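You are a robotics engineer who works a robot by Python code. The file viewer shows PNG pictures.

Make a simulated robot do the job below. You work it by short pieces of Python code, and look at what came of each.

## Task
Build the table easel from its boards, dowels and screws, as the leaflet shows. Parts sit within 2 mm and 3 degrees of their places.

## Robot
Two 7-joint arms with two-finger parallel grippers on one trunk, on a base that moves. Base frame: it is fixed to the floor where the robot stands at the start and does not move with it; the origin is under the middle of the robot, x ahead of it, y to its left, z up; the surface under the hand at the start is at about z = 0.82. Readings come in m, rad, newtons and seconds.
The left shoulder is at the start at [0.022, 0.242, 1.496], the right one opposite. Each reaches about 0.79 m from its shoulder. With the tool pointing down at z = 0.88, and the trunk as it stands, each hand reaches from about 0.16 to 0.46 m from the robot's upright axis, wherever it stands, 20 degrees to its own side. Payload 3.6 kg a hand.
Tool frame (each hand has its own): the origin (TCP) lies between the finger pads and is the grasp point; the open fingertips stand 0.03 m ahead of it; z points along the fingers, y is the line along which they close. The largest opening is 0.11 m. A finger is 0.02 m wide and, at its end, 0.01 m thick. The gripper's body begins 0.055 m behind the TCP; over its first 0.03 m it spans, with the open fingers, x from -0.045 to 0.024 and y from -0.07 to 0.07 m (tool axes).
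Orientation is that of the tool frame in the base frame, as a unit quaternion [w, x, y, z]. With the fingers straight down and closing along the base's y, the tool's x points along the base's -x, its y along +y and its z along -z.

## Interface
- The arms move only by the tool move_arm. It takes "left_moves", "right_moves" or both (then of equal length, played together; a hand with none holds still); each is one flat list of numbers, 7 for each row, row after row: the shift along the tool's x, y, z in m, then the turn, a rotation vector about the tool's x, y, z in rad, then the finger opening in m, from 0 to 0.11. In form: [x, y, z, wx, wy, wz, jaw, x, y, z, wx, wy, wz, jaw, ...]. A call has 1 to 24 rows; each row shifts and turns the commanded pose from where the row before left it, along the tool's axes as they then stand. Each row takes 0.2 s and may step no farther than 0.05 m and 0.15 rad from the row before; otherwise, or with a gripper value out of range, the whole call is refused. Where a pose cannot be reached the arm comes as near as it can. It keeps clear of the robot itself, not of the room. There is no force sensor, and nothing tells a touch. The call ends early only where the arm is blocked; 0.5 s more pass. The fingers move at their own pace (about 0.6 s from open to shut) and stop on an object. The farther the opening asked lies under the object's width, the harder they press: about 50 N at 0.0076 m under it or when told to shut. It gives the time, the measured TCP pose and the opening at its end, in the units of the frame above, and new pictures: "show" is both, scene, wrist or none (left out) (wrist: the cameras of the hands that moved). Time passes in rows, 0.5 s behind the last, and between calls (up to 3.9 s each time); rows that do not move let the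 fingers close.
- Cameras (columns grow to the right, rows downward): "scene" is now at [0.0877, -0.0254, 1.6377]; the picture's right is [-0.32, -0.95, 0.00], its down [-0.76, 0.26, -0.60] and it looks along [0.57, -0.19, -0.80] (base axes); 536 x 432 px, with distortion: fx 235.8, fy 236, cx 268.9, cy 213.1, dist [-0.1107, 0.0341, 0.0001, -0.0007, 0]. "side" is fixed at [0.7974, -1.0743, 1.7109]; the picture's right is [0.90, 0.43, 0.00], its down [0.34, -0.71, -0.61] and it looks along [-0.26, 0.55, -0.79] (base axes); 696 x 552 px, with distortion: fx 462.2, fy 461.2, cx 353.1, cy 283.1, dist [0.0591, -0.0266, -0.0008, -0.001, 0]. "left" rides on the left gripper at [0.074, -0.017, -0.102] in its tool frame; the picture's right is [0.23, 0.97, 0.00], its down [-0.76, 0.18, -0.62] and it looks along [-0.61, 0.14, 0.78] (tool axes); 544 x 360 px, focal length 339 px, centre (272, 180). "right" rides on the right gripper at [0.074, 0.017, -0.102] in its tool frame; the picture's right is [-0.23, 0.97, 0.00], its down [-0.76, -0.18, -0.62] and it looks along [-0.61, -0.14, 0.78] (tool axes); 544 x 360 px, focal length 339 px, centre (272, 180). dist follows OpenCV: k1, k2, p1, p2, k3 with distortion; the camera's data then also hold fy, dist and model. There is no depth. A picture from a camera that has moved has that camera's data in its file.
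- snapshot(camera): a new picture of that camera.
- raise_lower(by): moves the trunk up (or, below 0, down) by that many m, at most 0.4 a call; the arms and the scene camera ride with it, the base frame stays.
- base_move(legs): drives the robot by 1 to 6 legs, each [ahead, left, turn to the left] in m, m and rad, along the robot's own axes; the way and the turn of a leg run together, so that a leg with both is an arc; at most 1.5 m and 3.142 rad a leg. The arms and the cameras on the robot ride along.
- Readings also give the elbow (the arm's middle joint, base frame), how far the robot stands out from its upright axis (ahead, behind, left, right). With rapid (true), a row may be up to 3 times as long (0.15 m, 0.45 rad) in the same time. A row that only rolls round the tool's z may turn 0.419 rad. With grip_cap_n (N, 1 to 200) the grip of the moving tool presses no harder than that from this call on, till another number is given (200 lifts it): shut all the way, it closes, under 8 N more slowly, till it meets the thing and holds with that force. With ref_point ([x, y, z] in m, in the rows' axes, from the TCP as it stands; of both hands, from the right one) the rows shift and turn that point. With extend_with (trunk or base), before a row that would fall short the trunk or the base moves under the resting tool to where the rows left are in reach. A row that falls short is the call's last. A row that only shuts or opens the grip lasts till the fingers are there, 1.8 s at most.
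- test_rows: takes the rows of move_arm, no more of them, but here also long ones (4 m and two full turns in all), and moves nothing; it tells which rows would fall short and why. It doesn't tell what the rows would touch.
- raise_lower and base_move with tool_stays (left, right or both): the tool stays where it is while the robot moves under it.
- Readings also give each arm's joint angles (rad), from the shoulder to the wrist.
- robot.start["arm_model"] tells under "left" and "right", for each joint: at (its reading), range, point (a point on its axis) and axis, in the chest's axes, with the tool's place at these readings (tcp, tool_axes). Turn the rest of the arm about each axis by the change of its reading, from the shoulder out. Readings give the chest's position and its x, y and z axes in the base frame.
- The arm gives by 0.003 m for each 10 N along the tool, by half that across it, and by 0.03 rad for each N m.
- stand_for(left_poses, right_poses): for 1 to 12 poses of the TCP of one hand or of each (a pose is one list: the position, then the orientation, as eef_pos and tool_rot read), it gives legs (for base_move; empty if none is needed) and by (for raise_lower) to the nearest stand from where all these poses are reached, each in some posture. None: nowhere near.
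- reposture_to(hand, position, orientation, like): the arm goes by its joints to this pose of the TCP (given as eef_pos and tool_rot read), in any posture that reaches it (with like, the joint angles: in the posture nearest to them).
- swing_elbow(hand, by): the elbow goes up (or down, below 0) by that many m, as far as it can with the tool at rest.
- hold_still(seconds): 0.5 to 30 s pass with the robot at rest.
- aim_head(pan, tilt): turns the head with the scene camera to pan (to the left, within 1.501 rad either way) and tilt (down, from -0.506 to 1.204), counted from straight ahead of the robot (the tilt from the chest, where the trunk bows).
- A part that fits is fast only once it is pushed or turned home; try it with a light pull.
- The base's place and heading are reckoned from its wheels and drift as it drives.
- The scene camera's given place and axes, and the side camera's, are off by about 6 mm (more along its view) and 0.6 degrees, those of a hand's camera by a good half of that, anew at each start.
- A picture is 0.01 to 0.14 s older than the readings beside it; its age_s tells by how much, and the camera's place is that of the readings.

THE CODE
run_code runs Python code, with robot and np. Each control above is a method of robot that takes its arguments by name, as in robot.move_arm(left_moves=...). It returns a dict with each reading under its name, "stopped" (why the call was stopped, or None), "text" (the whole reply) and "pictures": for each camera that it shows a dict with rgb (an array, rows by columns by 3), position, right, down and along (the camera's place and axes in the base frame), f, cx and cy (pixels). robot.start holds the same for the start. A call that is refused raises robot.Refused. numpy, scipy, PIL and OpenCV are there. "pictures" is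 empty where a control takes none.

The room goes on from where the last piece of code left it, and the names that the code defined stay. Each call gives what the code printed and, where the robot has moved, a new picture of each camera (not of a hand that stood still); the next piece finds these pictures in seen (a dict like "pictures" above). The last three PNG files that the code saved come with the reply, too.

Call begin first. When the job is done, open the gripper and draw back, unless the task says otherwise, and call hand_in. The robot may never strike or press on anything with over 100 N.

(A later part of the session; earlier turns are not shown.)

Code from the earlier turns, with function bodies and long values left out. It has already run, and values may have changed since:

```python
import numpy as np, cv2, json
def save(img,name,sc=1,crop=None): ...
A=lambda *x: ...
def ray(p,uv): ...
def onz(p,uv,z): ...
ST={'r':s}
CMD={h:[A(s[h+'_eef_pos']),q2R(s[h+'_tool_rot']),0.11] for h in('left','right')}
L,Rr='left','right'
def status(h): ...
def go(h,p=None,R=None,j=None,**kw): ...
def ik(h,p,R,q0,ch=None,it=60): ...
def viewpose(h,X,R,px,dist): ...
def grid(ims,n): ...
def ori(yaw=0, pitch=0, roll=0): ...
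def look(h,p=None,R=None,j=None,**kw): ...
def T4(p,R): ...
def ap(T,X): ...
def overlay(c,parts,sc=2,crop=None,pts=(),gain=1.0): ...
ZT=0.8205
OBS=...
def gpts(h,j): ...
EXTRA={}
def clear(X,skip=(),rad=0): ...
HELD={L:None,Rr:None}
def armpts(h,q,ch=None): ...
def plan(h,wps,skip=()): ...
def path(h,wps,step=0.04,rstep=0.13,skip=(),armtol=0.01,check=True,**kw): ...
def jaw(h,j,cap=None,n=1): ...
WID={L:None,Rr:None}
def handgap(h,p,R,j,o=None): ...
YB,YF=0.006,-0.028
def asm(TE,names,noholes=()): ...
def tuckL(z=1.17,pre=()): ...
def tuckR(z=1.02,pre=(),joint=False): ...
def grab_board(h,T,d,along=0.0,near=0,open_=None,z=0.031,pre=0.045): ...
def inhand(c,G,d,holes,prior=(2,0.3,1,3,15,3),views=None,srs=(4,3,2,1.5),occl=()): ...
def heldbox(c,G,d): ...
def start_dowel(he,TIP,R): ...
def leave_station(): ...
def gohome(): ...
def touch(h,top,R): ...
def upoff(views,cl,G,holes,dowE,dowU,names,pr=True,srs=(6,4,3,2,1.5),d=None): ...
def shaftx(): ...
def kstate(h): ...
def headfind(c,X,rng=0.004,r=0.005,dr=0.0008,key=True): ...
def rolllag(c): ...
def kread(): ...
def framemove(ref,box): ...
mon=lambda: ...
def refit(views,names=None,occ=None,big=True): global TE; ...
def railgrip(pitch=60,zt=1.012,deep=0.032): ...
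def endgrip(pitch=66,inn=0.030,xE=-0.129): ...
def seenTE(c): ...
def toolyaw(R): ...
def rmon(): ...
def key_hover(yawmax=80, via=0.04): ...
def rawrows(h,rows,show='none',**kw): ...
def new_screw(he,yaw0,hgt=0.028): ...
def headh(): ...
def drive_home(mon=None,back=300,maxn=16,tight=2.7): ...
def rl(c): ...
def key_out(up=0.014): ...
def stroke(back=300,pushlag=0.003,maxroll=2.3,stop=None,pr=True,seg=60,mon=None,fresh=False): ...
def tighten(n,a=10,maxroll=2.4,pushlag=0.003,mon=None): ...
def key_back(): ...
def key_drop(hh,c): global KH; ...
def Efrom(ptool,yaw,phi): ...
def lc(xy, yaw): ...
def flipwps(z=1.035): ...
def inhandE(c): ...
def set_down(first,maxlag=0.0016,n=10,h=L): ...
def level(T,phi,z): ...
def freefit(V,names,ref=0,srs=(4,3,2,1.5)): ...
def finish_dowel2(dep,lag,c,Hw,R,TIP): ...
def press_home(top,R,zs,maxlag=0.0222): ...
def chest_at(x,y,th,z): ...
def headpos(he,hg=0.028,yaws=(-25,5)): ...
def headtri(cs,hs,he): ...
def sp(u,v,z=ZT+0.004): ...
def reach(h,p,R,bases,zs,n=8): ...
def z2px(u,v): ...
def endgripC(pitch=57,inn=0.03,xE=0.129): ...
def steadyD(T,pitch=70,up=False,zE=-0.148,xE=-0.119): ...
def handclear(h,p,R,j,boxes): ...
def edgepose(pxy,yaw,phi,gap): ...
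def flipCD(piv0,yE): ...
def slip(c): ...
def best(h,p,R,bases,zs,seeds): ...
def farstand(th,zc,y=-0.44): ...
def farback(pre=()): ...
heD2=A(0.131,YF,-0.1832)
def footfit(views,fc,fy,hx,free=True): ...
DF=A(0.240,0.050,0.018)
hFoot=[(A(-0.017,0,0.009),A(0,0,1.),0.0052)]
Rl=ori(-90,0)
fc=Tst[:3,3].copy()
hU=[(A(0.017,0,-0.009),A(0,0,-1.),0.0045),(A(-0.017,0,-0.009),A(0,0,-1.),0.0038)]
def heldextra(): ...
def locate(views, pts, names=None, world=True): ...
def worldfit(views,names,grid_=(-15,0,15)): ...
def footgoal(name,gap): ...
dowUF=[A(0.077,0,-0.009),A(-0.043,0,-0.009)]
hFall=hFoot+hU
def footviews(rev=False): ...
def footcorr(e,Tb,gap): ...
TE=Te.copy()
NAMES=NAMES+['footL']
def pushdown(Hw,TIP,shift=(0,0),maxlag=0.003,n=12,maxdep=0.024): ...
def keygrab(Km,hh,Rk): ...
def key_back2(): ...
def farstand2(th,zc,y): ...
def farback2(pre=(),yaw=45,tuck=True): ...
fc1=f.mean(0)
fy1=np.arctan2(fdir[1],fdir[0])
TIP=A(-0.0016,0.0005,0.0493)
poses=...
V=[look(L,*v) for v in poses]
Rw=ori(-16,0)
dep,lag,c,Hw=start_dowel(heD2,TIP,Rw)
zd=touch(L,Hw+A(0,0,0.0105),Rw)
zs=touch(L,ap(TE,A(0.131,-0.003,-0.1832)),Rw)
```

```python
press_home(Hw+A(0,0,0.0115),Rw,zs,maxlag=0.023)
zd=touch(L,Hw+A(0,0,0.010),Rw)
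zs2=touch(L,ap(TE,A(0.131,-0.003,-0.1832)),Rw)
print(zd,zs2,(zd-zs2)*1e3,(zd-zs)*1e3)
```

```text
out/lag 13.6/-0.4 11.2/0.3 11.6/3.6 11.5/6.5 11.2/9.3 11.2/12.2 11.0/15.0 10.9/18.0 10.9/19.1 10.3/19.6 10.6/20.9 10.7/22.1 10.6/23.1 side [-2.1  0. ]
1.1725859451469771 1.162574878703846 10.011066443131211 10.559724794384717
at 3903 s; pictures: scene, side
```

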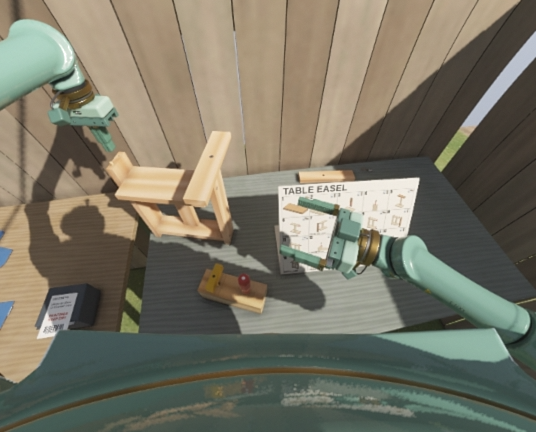

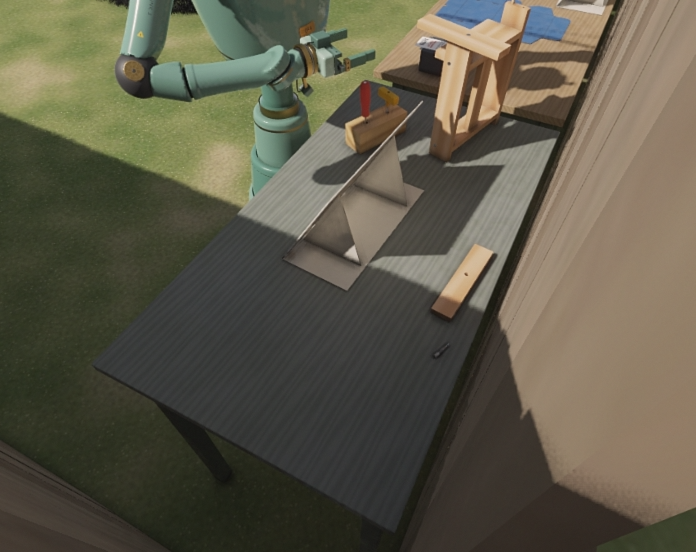

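```python
tuckL(z=1.26,pre=[(A(0.56,0.37,1.27),Rw),(A(0.42,0.28,1.27),ori(0,0))])
leave_station(); status(Rr)
farstand2(1.15,1.26,-0.36)
wps=[(A(0.66,-0.50,1.02),ori(90,0)),(A(0.70,-0.42,1.0),ori(85,0))]
path(Rr,wps,quiet=True); c1=look(Rr)
c2=look(Rr,A(0.715,-0.39,0.95),ori(83,0))
TF,dF,hF=footfit([c1,c2],fc1,fy1,-0.017,free=False); print(TF)
```

```text
right t 3909.6 p [ 0.2565 -0.3479  1.02  ] err mm [-0.3175 -0.1414  0.    ] rot deg [ 0.29 -0.2  -0.33] w 0.1094 q [ 0.64  1.3  -1.2   2.07  1.39 -1.35  1.23]
base [-0.0112 -0.3524  0.0109] L [ 0.3264 -0.1288  1.2603] R [ 0.3094 -0.7092  1.0208]
base [-0.0107 -0.3528  0.6049] L [0.1448 0.0211 1.2608] R [ 0.4709 -0.678   1.0288]
base [-0.0125 -0.3506  1.1449] L [-0.0698  0.0473  1.2603] R [ 0.6084 -0.5725  1.0294]
chest [ 0.0023 -0.3234  1.2608] [ 0.4122  0.9067 -0.0891] L [-0.0694  0.0477  1.1138] R [ 0.6087 -0.5726  1.0295]
right t 3929.7 p [ 0.6087 -0.5726  1.0295] err mm [0. 0. 0.] rot deg [0. 0. 0.] w 0.1094 q [ 0.57  2.34 -1.62  1.82  2.56 -0.77 -1.  ]
left t 3929.7 p [-0.0694  0.0477  1.1138] err mm [0. 0. 0.] rot deg [0. 0. 0.] w 0.0001 q [ 1.95  1.05 -1.71  2.45  2.14 -1.81  1.96]
fit n 204 med px 0.1 in 0.9 x [ 6.31  6.56 22.73 -0.01  0.08  0.04 -0.09] sd [0.39 0.38 1.73 0.19 0.18 0.21 0.15]
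[[-0.0975  0.9952  0.      0.7569]
 [-0.9952 -0.0975 -0.     -0.3017]
 [-0.      0.      1.      0.8295]
 [ 0.      0.      0.      1.    ]]
at 3933 s; pictures: scene, right, left, side, s.png
```

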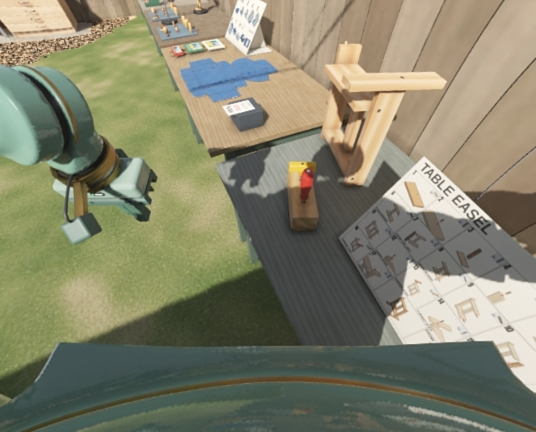

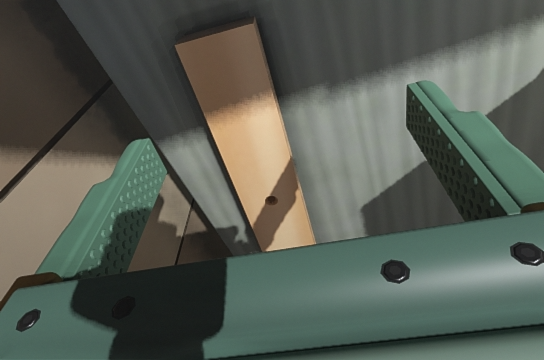

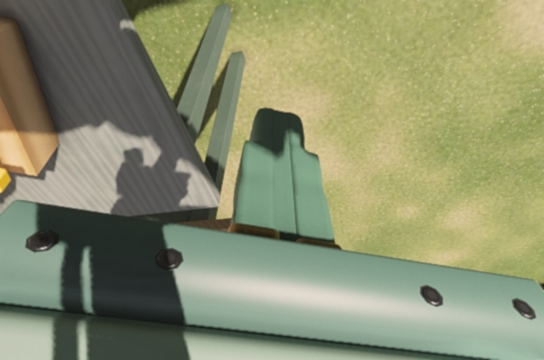

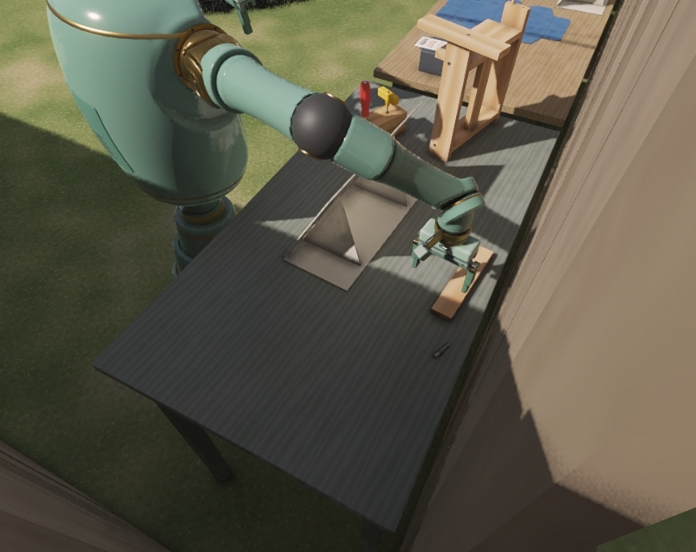

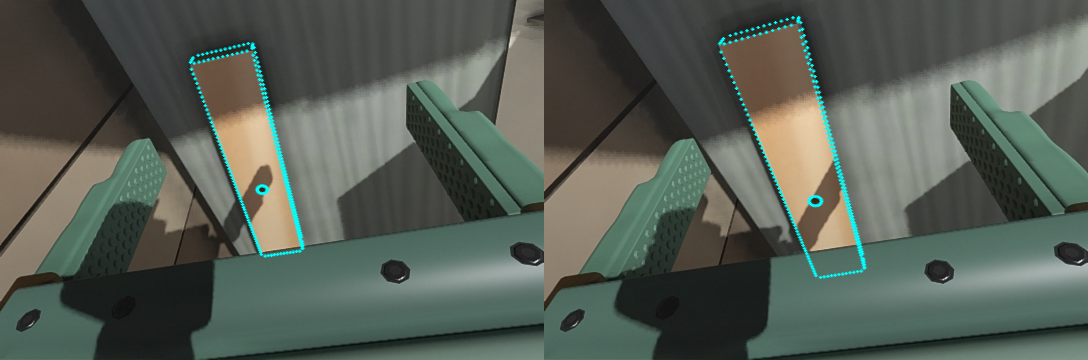

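```python
print('edge',onz(c2,(57,0),ZT),onz(c2,(200,215),ZT))
OBS.pop('foot1')
g=ap(TF,A(0.075,0,0)); g[2]=ZT+0.031; Rf=ori(84.4,0)
print(g, ap(T4(g,Rf),gpts(Rr,0.068))[:,0].max())
plan(Rr,[(g+A(-0.005,0,0.08),Rf,0.068),(g+A(0,0,0.045),Rf,0.068),(g,Rf,0.068)],skip=('table',))
# fence from the plank gap seen in two views
def vline(c,a,b):
    o,d1=ray(c,a); _,d2=ray(c,b); d=(d1+d2)[:2]; return o[:2],d/np.linalg.norm(d)
save(grid([c1['rgb'],c2['rgb']],1),'a.png',2)
```

```text
edge [ 0.8299 -0.4681  0.8205] [ 0.833  -0.2758  0.8205]
[ 0.7496 -0.3764  0.8515] 0.8236326439975341
hand {'fence': 0.026} arm {'leaflet': 0.044, 'fence': 0.05} q [ 0.3   1.34 -0.68  0.93  2.01 -1.26 -0.54] True | every row is in reach
at 3933 s; pictures: scene, side, a.png
```

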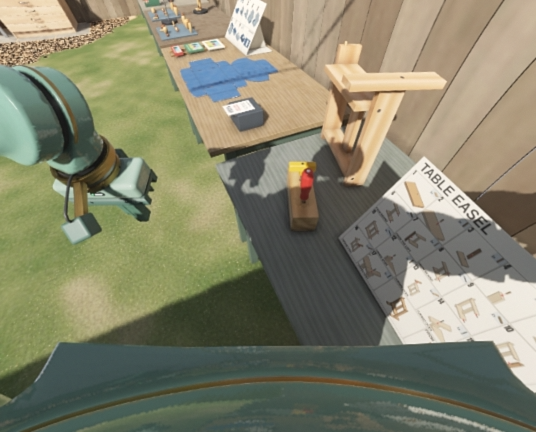

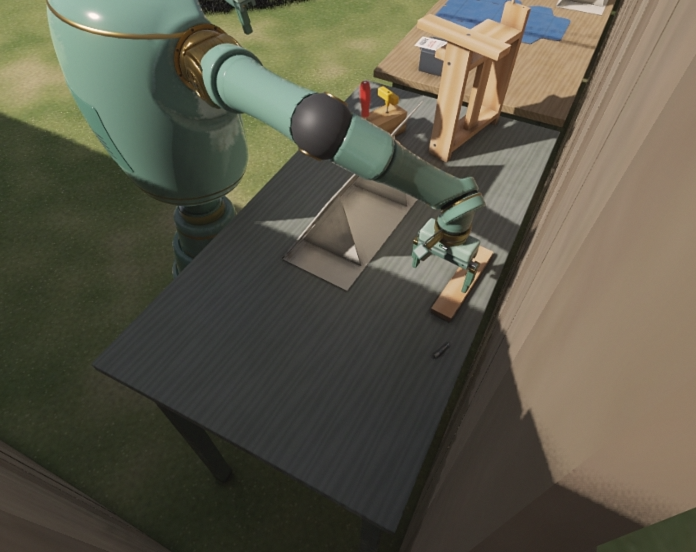

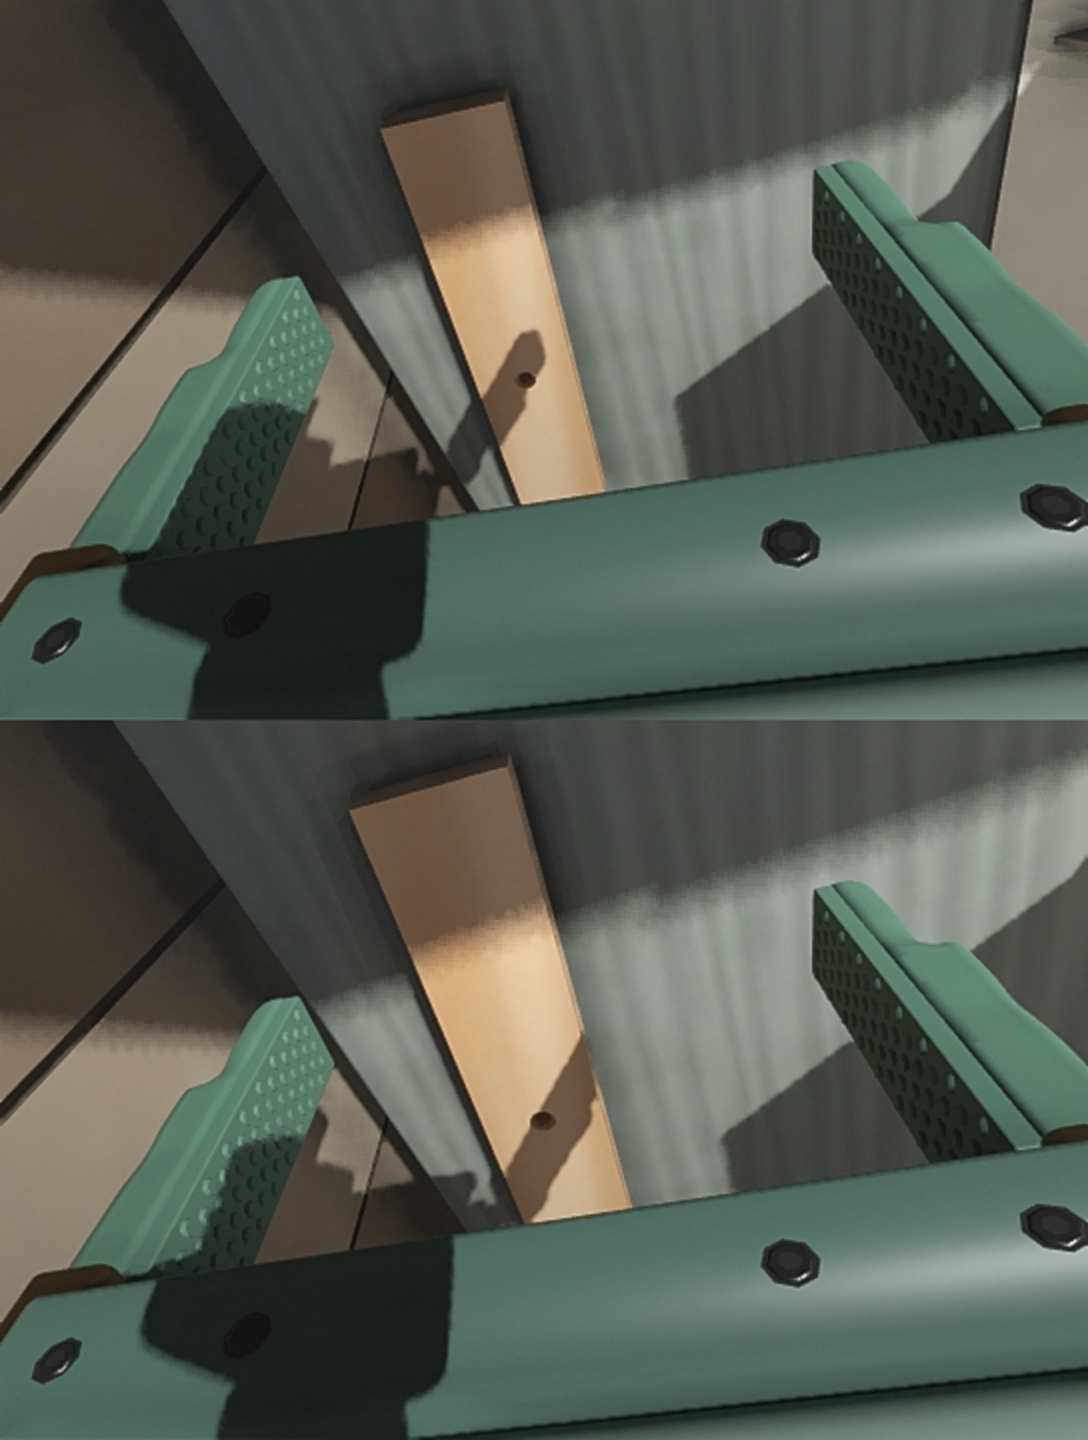

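```python
go(Rr,g+A(-0.008,0,0.08),Rf,j=0.068,quiet=True)
GFr=grab_board(Rr,TF,DF,along=0.075,near=84)
print(GFr)
go(Rr,CMD[Rr][0]+A(-0.005,0,0.03),step=0.015,quiet=True,skip=('table',))
c=look(Rr); print(inhand(c,GFr,DF,hFoot))
path(Rr,[(A(0.70,-0.45,0.95),Rf),(A(0.66,-0.56,1.02),Rf)],quiet=True)
farback2(yaw=85,tuck=False)
Rp=ori(90,0)
print(ST['r']['robot x, y, heading'])
```

```text
width 0.049 in hand [-75.2815  -0.3467  21.2158]
[[ 1.      0.      0.     -0.0753]
 [ 0.     -1.      0.      0.    ]
 [ 0.      0.     -1.      0.0212]
 [ 0.      0.      0.      1.    ]]
fit n 60 med px 0.1 in 0.95 x [-1.29 -0.02 -0.44  0.22  0.36 -1.99] sd [0.13 0.16 0.52 2.96 5.34 1.68]
[[ 1.     -0.002  -0.0004 -0.0766]
 [-0.002  -1.      0.0002 -0.    ]
 [-0.0004 -0.0002 -1.      0.0208]
 [ 0.      0.      0.      1.    ]]
chest [-0.0069 -0.3451  1.409 ] [ 0.4138  0.9101 -0.0217] L [-0.0692  0.048   1.2613] R [ 0.608  -0.5705  1.0278]
base [-0.0109 -0.3492  0.5959] L [0.1455 0.0218 1.2622] R [ 0.6073 -0.5732  1.028 ]
base [-0.0122 -0.3506 -0.0071] L [ 0.3303 -0.135   1.2619] R [ 0.4676 -0.6837  1.0293]
[-0.0122 -0.3506 -0.0071]
at 3960 s; pictures: scene, right, left, side
```

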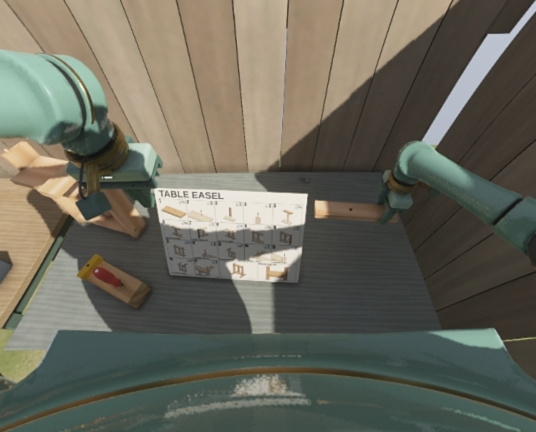

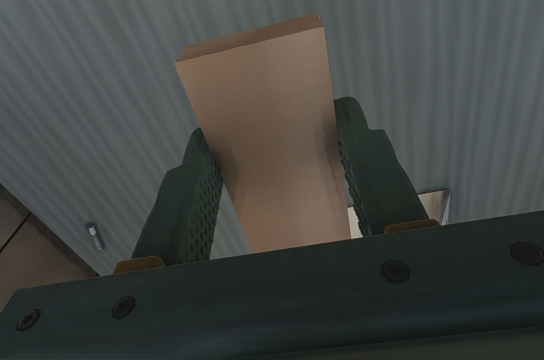

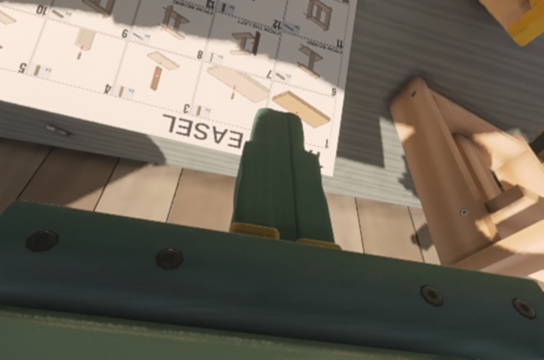

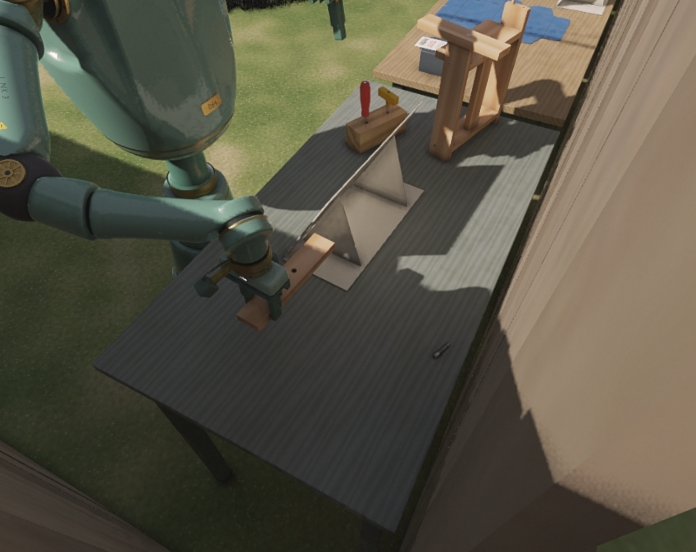

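```python
GFr=inhand(look(Rr),GFr,DF,hFoot)
wps=[(A(0.46,-0.71,1.03),Rp),(A(0.28,-0.70,1.0),Rp),(A(0.215,-0.55,0.94),Rp),(A(0.215,-0.366,0.90),Rp)]
plan(Rr,wps)
path(Rr,wps,quiet=True)
go(Rr,A(0.215,-0.366,ZT+0.037),step=0.02,skip=('table',),quiet=True)
set_down(0.004,h=Rr)
c=look(Rr); Tst=T4(c['P'],c['R'])@GFr
go(Rr,CMD[Rr][0]+A(0,0,0.0015),check=False,quiet=True)
jaw(Rr,0.075); WID[Rr]=0; HELD[Rr]=None
go(Rr,CMD[Rr][0]+A(0,0,0.06),step=0.02,check=False,quiet=True)
tuckR(pre=[(A(0.22,-0.50,0.96),ori(70,0)),(A(0.27,-0.62,1.0),ori(30,0))])
fc=Tst[:3,3].copy(); print(Tst)
path(L,[(A(0.26,-0.16,1.17),ori(-45,0)),(A(0.225,fc[1]+0.02,1.02),Rl)],quiet=True)
c1=look(L,j=0.075)
c2=look(L,A(0.222,fc[1]-0.01,0.95),Rl)
TF,dF,hF=footfit([c1,c2],fc,-np.pi/2,-0.017,free=False); print(TF)
```

```text
fit n 60 med px 0.15 in 0.98 x [-1.49  0.02 -0.    0.34  0.64 -2.78] sd [0.11 0.17 0.54 2.95 5.25 1.71]
hand {'leaflet': 0.03} arm {} q [ 0.46  0.25 -1.43  1.7   1.05 -1.84  0.39] True | every row is in reach
(sunk, lag) [(5.3, -1.3), (6.4, -0.9), (7.8, -0.8), (8.3, 0.2), (8.8, 1.2), (9.1, 2.4)]
Traceback (most recent call last):
  File "code346", line 8, in <module>
    go(Rr,CMD[Rr][0]+A(0,0,0.0015),check=False,quiet=True)
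    ~~^^^^^^^^^^^^^^^^^^^^^^^^^^^^^^^^^^^^^^^^^^^^^^^^^^^^
  File "code3", line 45, in go
    def go(h,p=None,R=None,j=None,**kw): return path(h,[(p,R,j)],**kw)
                                                ~~~~^^^^^^^^^^^^^^^^^^
  File "code31", line 30, in path
    return _path1(h,wps,step,rstep,skip,**kw)
  File "code26", line 48, in path
    if bad: raise RuntimeError('clearance %s'%bad)
            ^^^^^^^^^^^^^^^^^^^^^^^^^^^^^^^^^^^^^^
RuntimeError: clearance {'table': -0.003}
at 3969 s; pictures: scene, right, side
```

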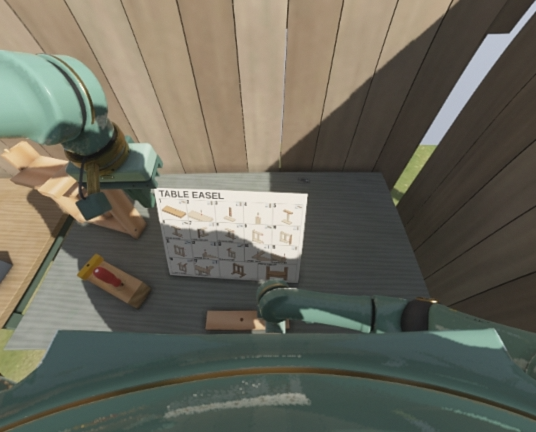

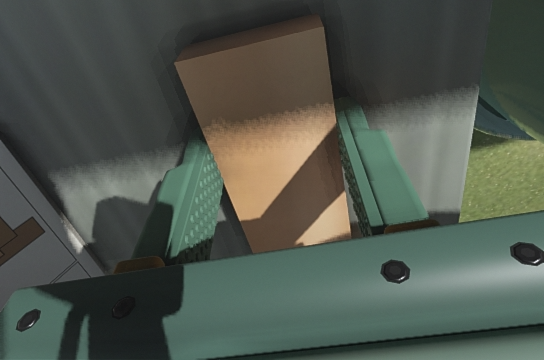

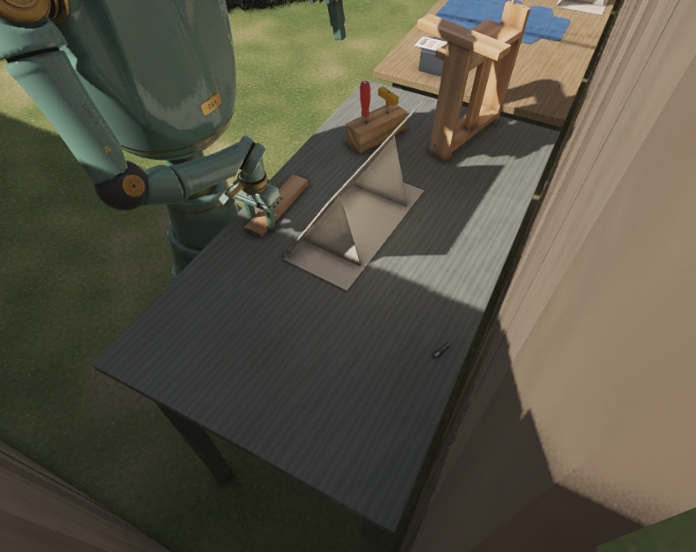

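```python
go(Rr,CMD[Rr][0]+A(0,0,0.003),check=False,quiet=True,skip=('table',))
jaw(Rr,0.075); WID[Rr]=0; HELD[Rr]=None
go(Rr,CMD[Rr][0]+A(0,0,0.06),step=0.02,check=False,quiet=True,skip=('table',))
tuckR(pre=[(A(0.22,-0.50,0.96),ori(70,0)),(A(0.27,-0.62,1.0),ori(30,0))])
fc=Tst[:3,3].copy(); print(Tst)
path(L,[(A(0.26,-0.16,1.17),ori(-45,0)),(A(0.225,fc[1]+0.02,1.02),Rl)],quiet=True)
c1=look(L,j=0.075)
c2=look(L,A(0.222,fc[1]-0.01,0.95),Rl)
TF,dF,hF=footfit([c1,c2],fc,-np.pi/2,-0.017,free=False); print(TF)
```

```text
[[ 0.003   1.     -0.0003  0.2151]
 [-1.      0.003  -0.0012 -0.2878]
 [-0.0012  0.0003  1.      0.8295]
 [ 0.      0.      0.      1.    ]]
fit n 216 med px 0.13 in 0.95 x [-0.33 -0.55  4.89  0.03  0.45 -0.12 -0.03] sd [0.36 0.45 1.68 0.19 0.12 0.22 0.11]
[[ 0.0049  1.      0.      0.2148]
 [-1.      0.0049 -0.     -0.2884]
 [-0.      0.      1.      0.8295]
 [ 0.      0.      0.      1.    ]]
at 3981 s; pictures: scene, right, left, side, s.png
```

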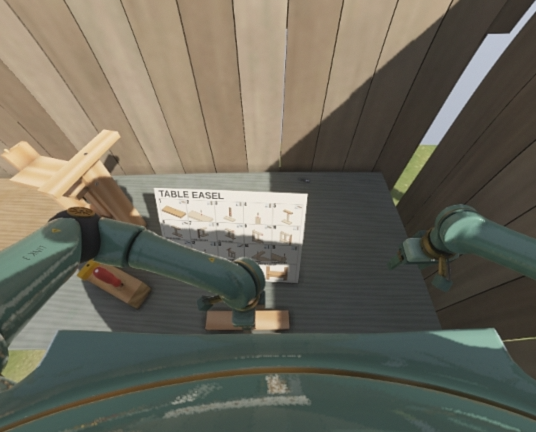

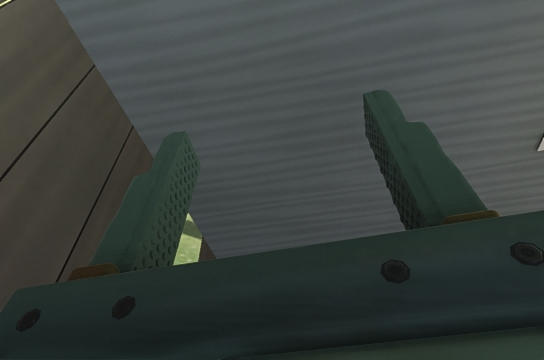

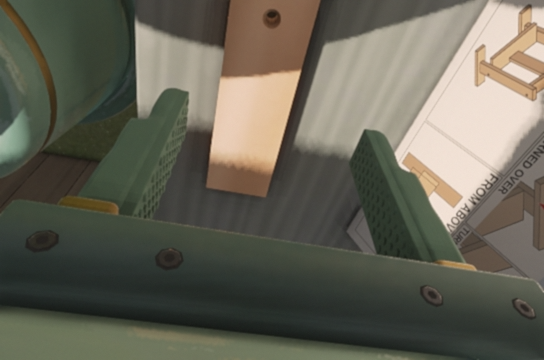

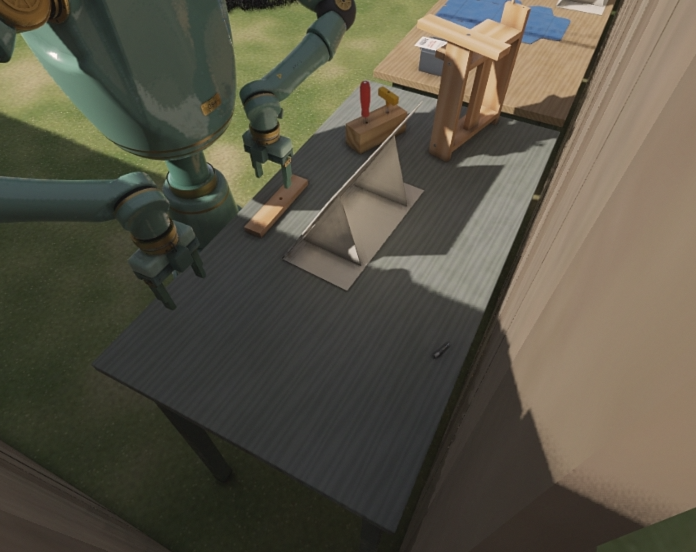

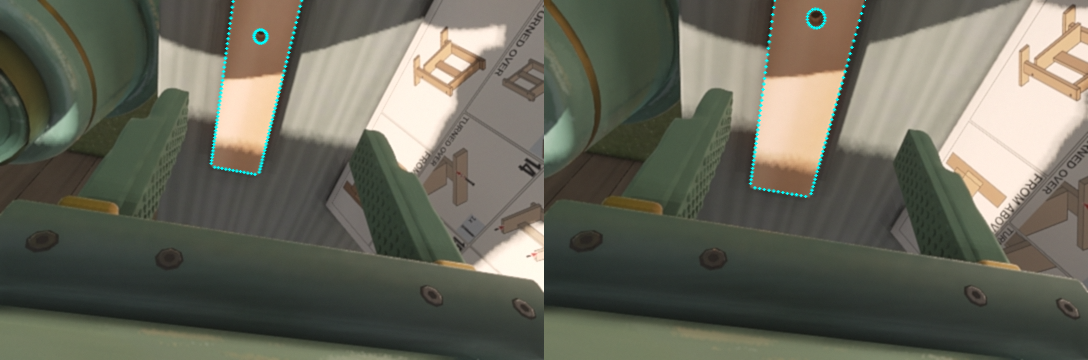

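```python
GF=grab_board(L,TF,DF,along=0.017,near=-90)
go(L,CMD[L][0]+A(0,0,0.04),step=0.015,quiet=True,skip=('table',))
cl=look(L); GF=inhand(cl,GF,DF,hFoot); print(GF)
path(L,[(A(0.225,-0.29,1.0),Rl),(A(0.26,-0.20,1.17),Rl),(A(0.32,-0.135,1.27),Rl)],quiet=True)
gohome()
go(L,A(0.39,0.11,1.28),ori(-110,0),quiet=True)
path(Rr,[(A(0.29,-0.22,1.05),ori(35,15)),(A(0.31,-0.08,1.10),ori(58,65)),(A(0.315,-0.03,1.11),ori(58,90))],quiet=True)
cr=look(Rr,j=0.11); cl=look(L)
Tb=T4(cl['P'],cl['R'])@GF
save(overlay(cr,[(Tb,DF,hU)]),'a.png')
```

```text
width 0.0496 in hand [18.0573 -0.1237 19.9728]
fit n 49 med px 0.12 in 0.92 x [-0.18  0.27 -0.1   0.27 -1.7   0.4 ] sd [0.17 0.1  0.33 2.95 7.91 2.22]
[[-1.     -0.0004  0.0017  0.0179]
 [-0.0004  1.      0.0003  0.0003]
 [-0.0017  0.0003 -1.      0.0199]
 [ 0.      0.      0.      1.    ]]
base [-0.0006  0.0593 -0.1661] L [0.3582 0.2241 1.2683] R [ 0.2533 -0.3428  1.0208]
at 4002 s; pictures: scene, right, left, side, a.png
```

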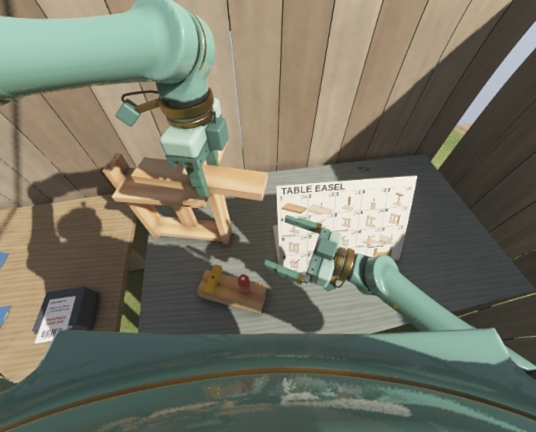

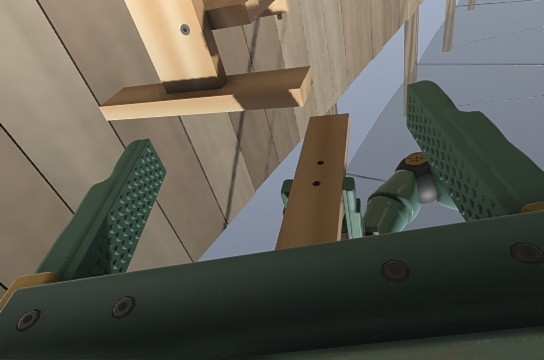

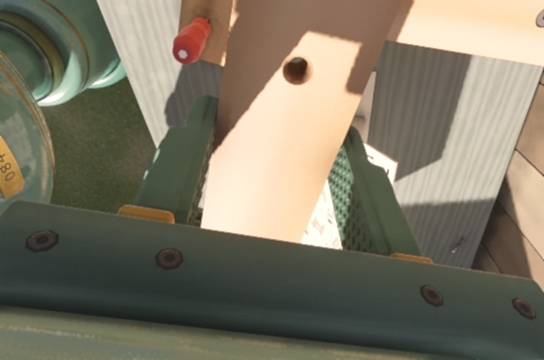

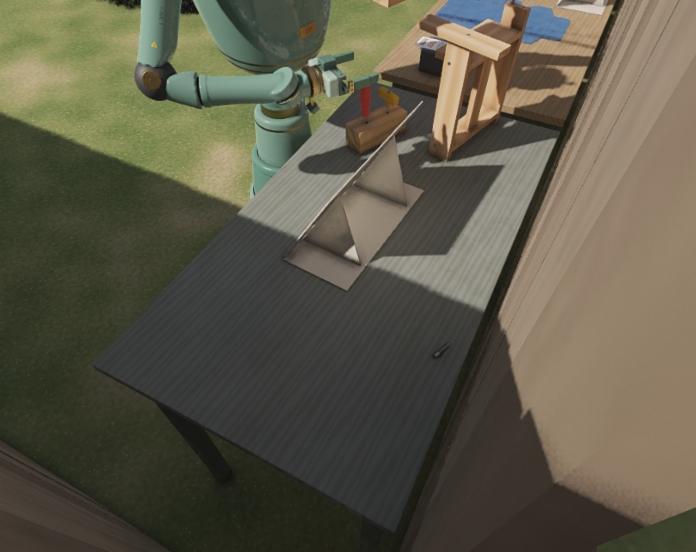

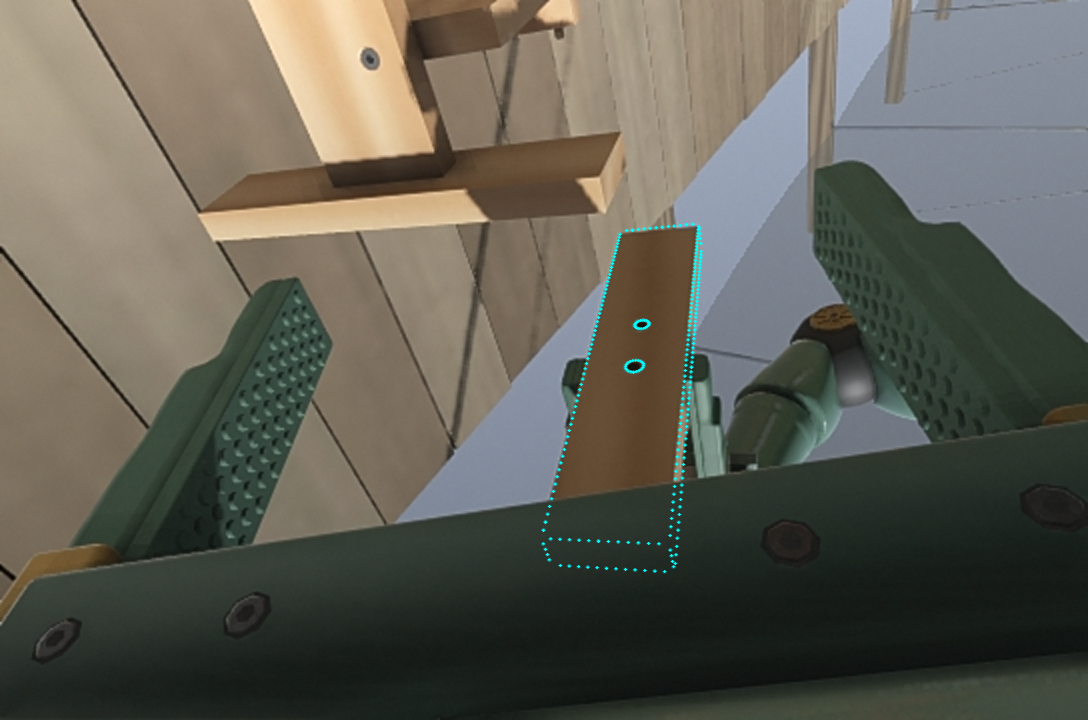

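```python
p,R=footgoal('footR',0.065); print(p,toolyaw(R))
path(L,[(A(0.48,0.25,1.28),ori(-150,0)),(p,R)],quiet=True); status(L)
pl,Rl_=footgoal('footR',0.014)
EXTRA['held']=(T4(pl,Rl_)@GF,DF+A(0,0,0.0)); EXTRA['held2']=(T4(p,R)@GF,DF)
Xd=ap(TE,A(0.131,-0.02,-0.18))
cands=[]
q0=A(1.2,0.2,-1.9,1.6,0.7,-0.6,0.8)
for yw in (15,25,35,45,55,65,75):
    for pit in (45,55,65,75):
        for dist in (0.24,0.28,0.32,0.36,0.40,0.45):
            Rv=ori(yw,pit); pv=viewpose(Rr,Xd,Rv,(275,120),dist)
            cl_=min(clear(gpts(Rr,0.11)@Rv.T+pv).values())
            if cl_<0.03: continue
            q,ok=ik(Rr,pv,Rv,q0,it=60)[:2]
            if not ok or q[1]<-0.25: continue
            ca=min(clear(armpts(Rr,q),rad=0.05).values())
            if ca<0.03: continue
            cands.append((yw,pit,dist,round(cl_,3),np.round(pv,3).tolist(),np.round(q,1).tolist())); break
EXTRA.pop('held');EXTRA.pop('held2')
for c_ in cands: print(c_)
```

```text
[0.5854 0.3795 1.2566] 164.124024646128
left t 4005.0 p [0.5854 0.3778 1.257 ] err mm [-0.0511 -1.662   0.4079] rot deg [ 0.29  0.15 -0.13] w 0.0496 q [ 1.4   0.85 -1.08  1.19  2.17 -2.32 -2.12]
(25, 75, 0.45, 0.103, [0.291, 0.268, 1.105], [0.4, -0.2, -1.6, 1.5, -0.4, -1.4, 1.6])
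(35, 55, 0.45, 0.052, [0.315, 0.217, 1.218], [1.0, -0.2, -1.5, 2.0, 0.7, -1.9, 1.7])
(35, 65, 0.45, 0.047, [0.311, 0.214, 1.162], [0.7, -0.1, -1.6, 1.9, 0.2, -1.5, 1.5])
(35, 75, 0.4, 0.043, [0.357, 0.241, 1.116], [0.6, -0.1, -1.5, 1.6, -0.3, -1.1, 1.4])
(45, 45, 0.36, 0.051, [0.425, 0.236, 1.246], [1.5, -0.2, -1.6, 1.5, 1.2, -1.2, 1.3])
(45, 55, 0.32, 0.032, [0.447, 0.253, 1.202], [1.3, -0.2, -1.6, 1.4, 0.8, -1.1, 1.2])
(55, 45, 0.32, 0.055, [0.477, 0.238, 1.235], [1.6, -0.2, -1.7, 1.3, 1.5, -0.8, 0.7])
(65, 45, 0.32, 0.056, [0.503, 0.22, 1.235], [1.7, -0.2, -1.9, 1.1, 2.0, -0.6, 0.1])
(75, 45, 0.32, 0.06, [0.531, 0.206, 1.235], [1.6, -0.2, -1.7, 0.8, 2.3, -0.9, -0.4])
at 4005 s; pictures: scene, right, left, side
```

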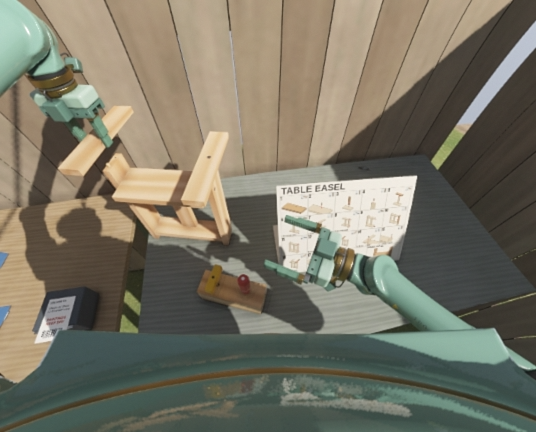

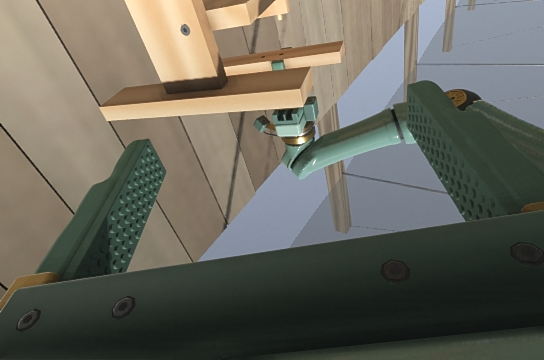

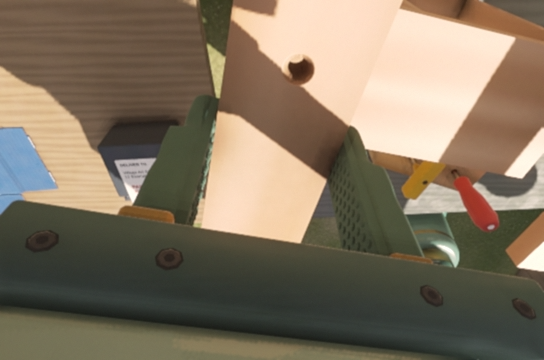

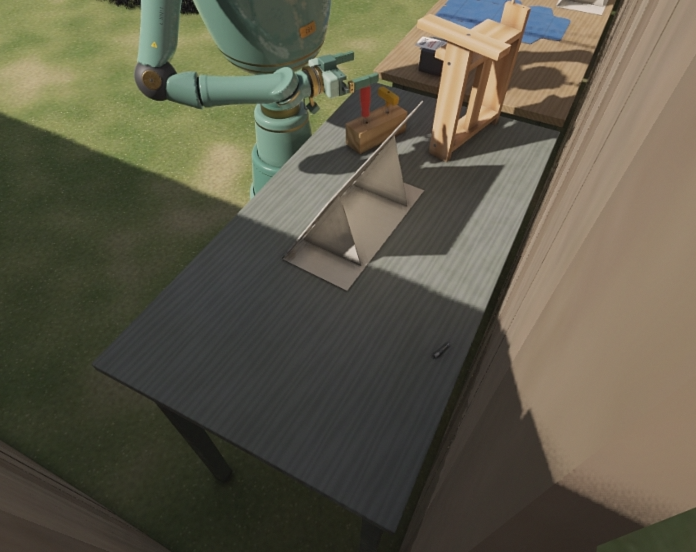

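```python
V0=[look(Rr),look(L)]
for v in V0: v['occ']=[heldbox(V0[1],GF,DF)]
x=worldfit(V0,NAMES)
save(grid([overlay(v,asm(TE,NAMES),sc=1) for v in V0],2),'b.png')
Xd=ap(TE,A(0.131,-0.02,-0.18))
VF=[(viewpose(Rr,Xd,ori(42,47),(275,120),0.37),ori(42,47)),(viewpose(Rr,Xd,ori(58,45),(275,120),0.32),ori(58,45)),(viewpose(Rr,Xd,ori(75,45),(275,120),0.325),ori(75,45))]
heldextra()
wps=[(A(0.32,-0.03,1.22),ori(55,55)),(A(0.38,0.12,1.28),ori(45,47))]
plan(Rr,wps+VF); EXTRA.pop('held')
print([handgap(Rr,*v,0.11) for v in VF])
```

```text
[(334, [-3.4, 7.0, 15.0]), (334, [-3.4, 7.0, 15.0]), (334, [-3.4, 7.0, 15.0]), (333, [-3.4, 7.0, 14.9]), (234, [-12.8, 9.7, 14.6])]
hand {} arm {} q [ 1.74 -0.3  -2.08  0.83  2.83 -0.74 -0.64] False | every row is in reach
[np.float64(0.14028528475831895), np.float64(0.09853347071499863), np.float64(0.11197416205186436)]
at 4007 s; pictures: scene, side, b.png
```

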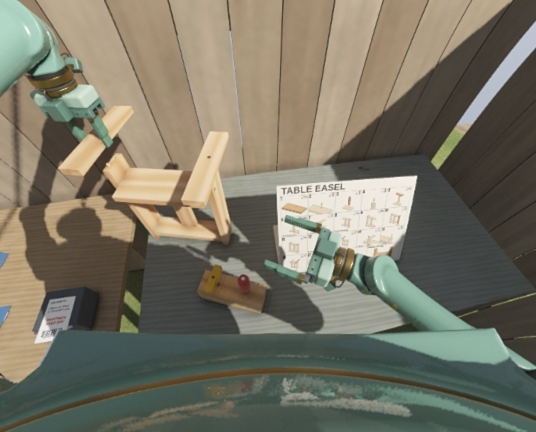

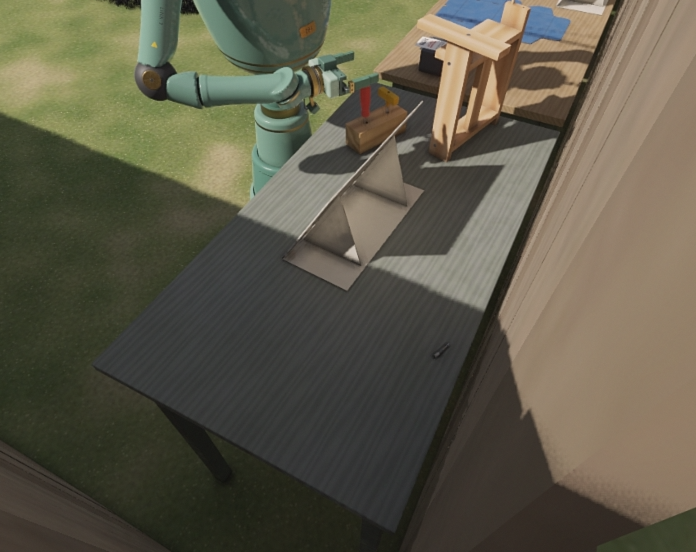

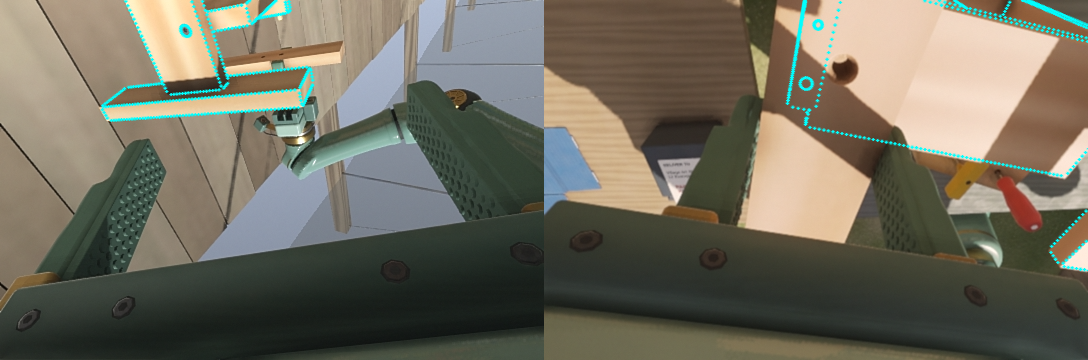

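```python
VF[2]=(viewpose(Rr,Xd,ori(70,45),(275,120),0.325),ori(70,45))
SK=tuple(EXTRA)
dowEF=[A(0.131,YF-0.06,-0.1832),A(0.131,YF+0.06,-0.1832)]
p,R=footgoal('footR',0.023)
go(L,p+A(0,0,0.03),R,quiet=True)
go(L,p,R,step=0.015,quiet=True)
heldextra(); path(Rr,wps,quiet=True); EXTRA.pop('held')
V=footviews()
cl=look(L)
e,M,Tb,Te=upoff(V,cl,GF,hFall,dowEF,dowUF,NAMES,d=DF)
save(grid([overlay(v,M,sc=1) for v in V+[cl]],2),'s.png'); status(Rr)
```

```text
fit n 997 med px 0.15 in 0.91 x [  0.22  -0.2   -0.69  -2.57 -12.35   1.93  -2.45  -1.99  -0.53   1.55   0.14  -2.66] sd [0.57 0.64 0.3  2.18 1.33 3.01 0.39 0.39 0.28 1.03 1.23 1.52]
dowel base - hole, mm [array([ -1.93,  -1.21, -21.46]), array([ -2.01,  -1.5 , -22.04])]
right t 4017.5 p [0.5143 0.2088 1.2362] err mm [-0.3377  0.723   0.0829] rot deg [-0.08  0.15 -0.04] w 0.1101 q [ 1.17 -0.29 -0.98  1.01  1.47 -1.34  0.01]
at 4017 s; pictures: scene, right, left, side, s.png
```

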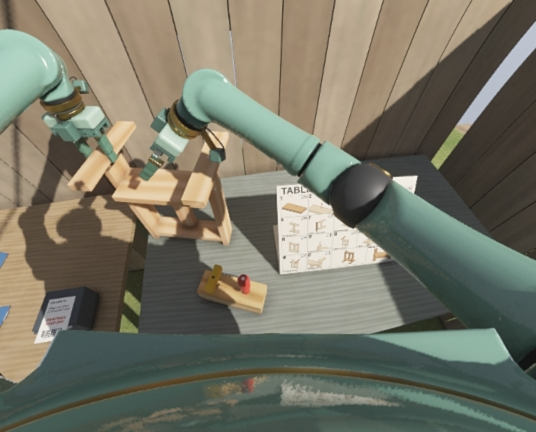

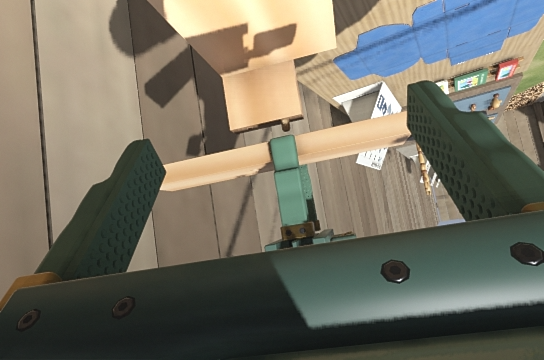

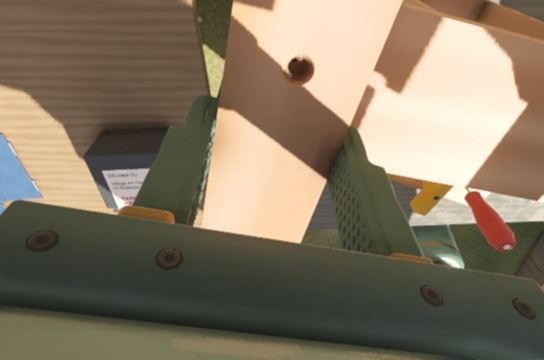

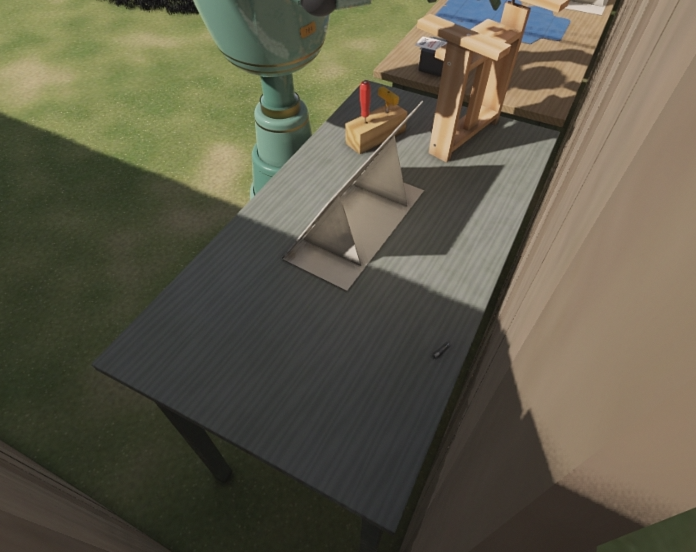

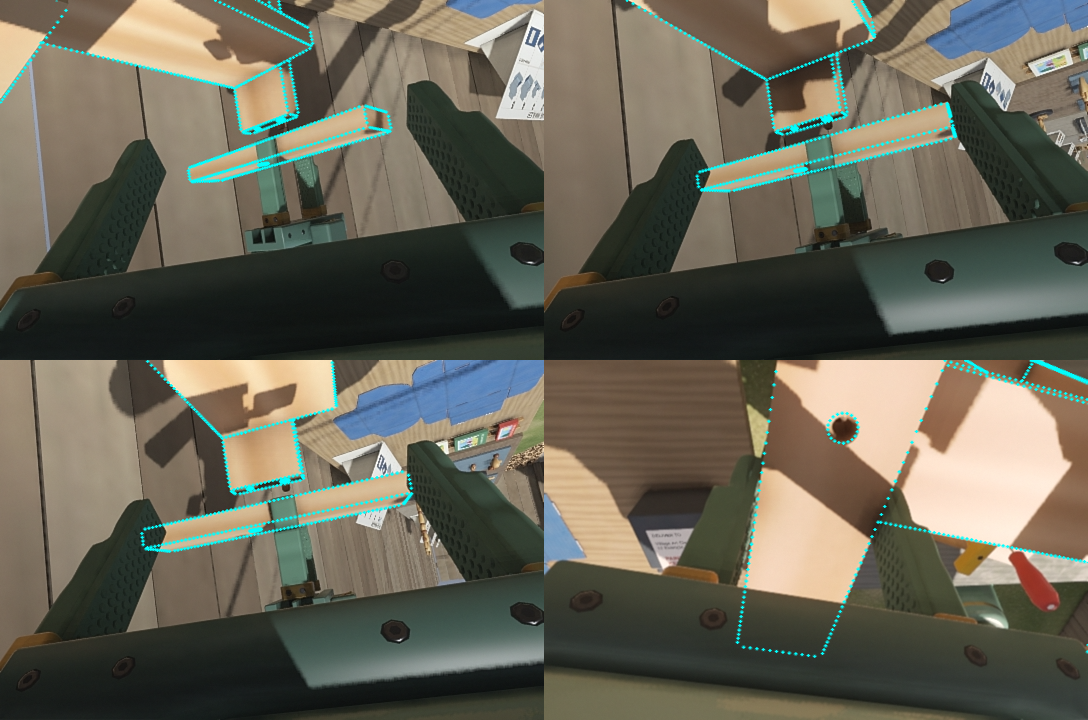

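```python
status()
p,R=footcorr(e,Tb,0.0135); print(p, toolyaw(R))
path(L,[(p,R)],step=.005,skip=SK)
V=footviews(True); cl=look(L)
e,M,Tb,Te=upoff(V,cl,GF,hFall,dowEF,dowUF,NAMES,d=DF)
print(e)
```

```text
Traceback (most recent call last):
  File "code352", line 1, in <module>
    status()
    ~~~~~~^^
TypeError: status() missing 1 required positional argument: 'h'
at 4017 s; pictures: none, as the robot has not moved
```

```python
print(status(L)); print(status(Rr))
p,R=footcorr(e,Tb,0.0135); print(p, toolyaw(R))
path(L,[(p,R)],step=.005,skip=SK)
V=footviews(True); cl=look(L)
e,M,Tb,Te=upoff(V,cl,GF,hFall,dowEF,dowUF,NAMES,d=DF)
print(e)
```

```text
left t 4017.5 p [0.5854 0.3782 1.213 ] err mm [ 0.0003 -1.2914 -1.5921] rot deg [-0.11  0.47 -0.18] w 0.0496 q [ 1.28  0.88 -1.04  1.23  2.08 -2.21 -2.18]
None
right t 4017.5 p [0.5143 0.2088 1.2362] err mm [-0.3377  0.723   0.0829] rot deg [-0.08  0.15 -0.04] w 0.1101 q [ 1.17 -0.29 -0.98  1.01  1.47 -1.34  0.01]
None
corr mm [-1.97 -1.36 -8.25] deg -0.14
[0.5834 0.3782 1.2063] 163.98204944522942
left t 4018.3 p [0.5834 0.3773 1.2059] err mm [-0.0842 -0.8404 -0.4403] rot deg [-0.11  0.47 -0.04] w 0.0496 q [ 1.26  0.88 -1.04  1.25  2.06 -2.18 -2.19]
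fit n 890 med px 0.14 in 0.95 x [  0.01   0.26  -0.76  -2.12 -11.58   2.15  -2.37  -1.62  -0.36   1.7    0.3   -3.22] sd [0.59 0.64 0.31 2.25 1.38 2.88 0.4  0.39 0.28 1.03 1.26 1.53]
dowel base - hole, mm [array([  0.03,   0.07, -13.35]), array([ -0.07,  -0.27, -13.91])]
[array([ 0.    ,  0.0001, -0.0133]), array([-0.0001, -0.0003, -0.0139])]
at 4024 s; pictures: scene, right, left, side
```

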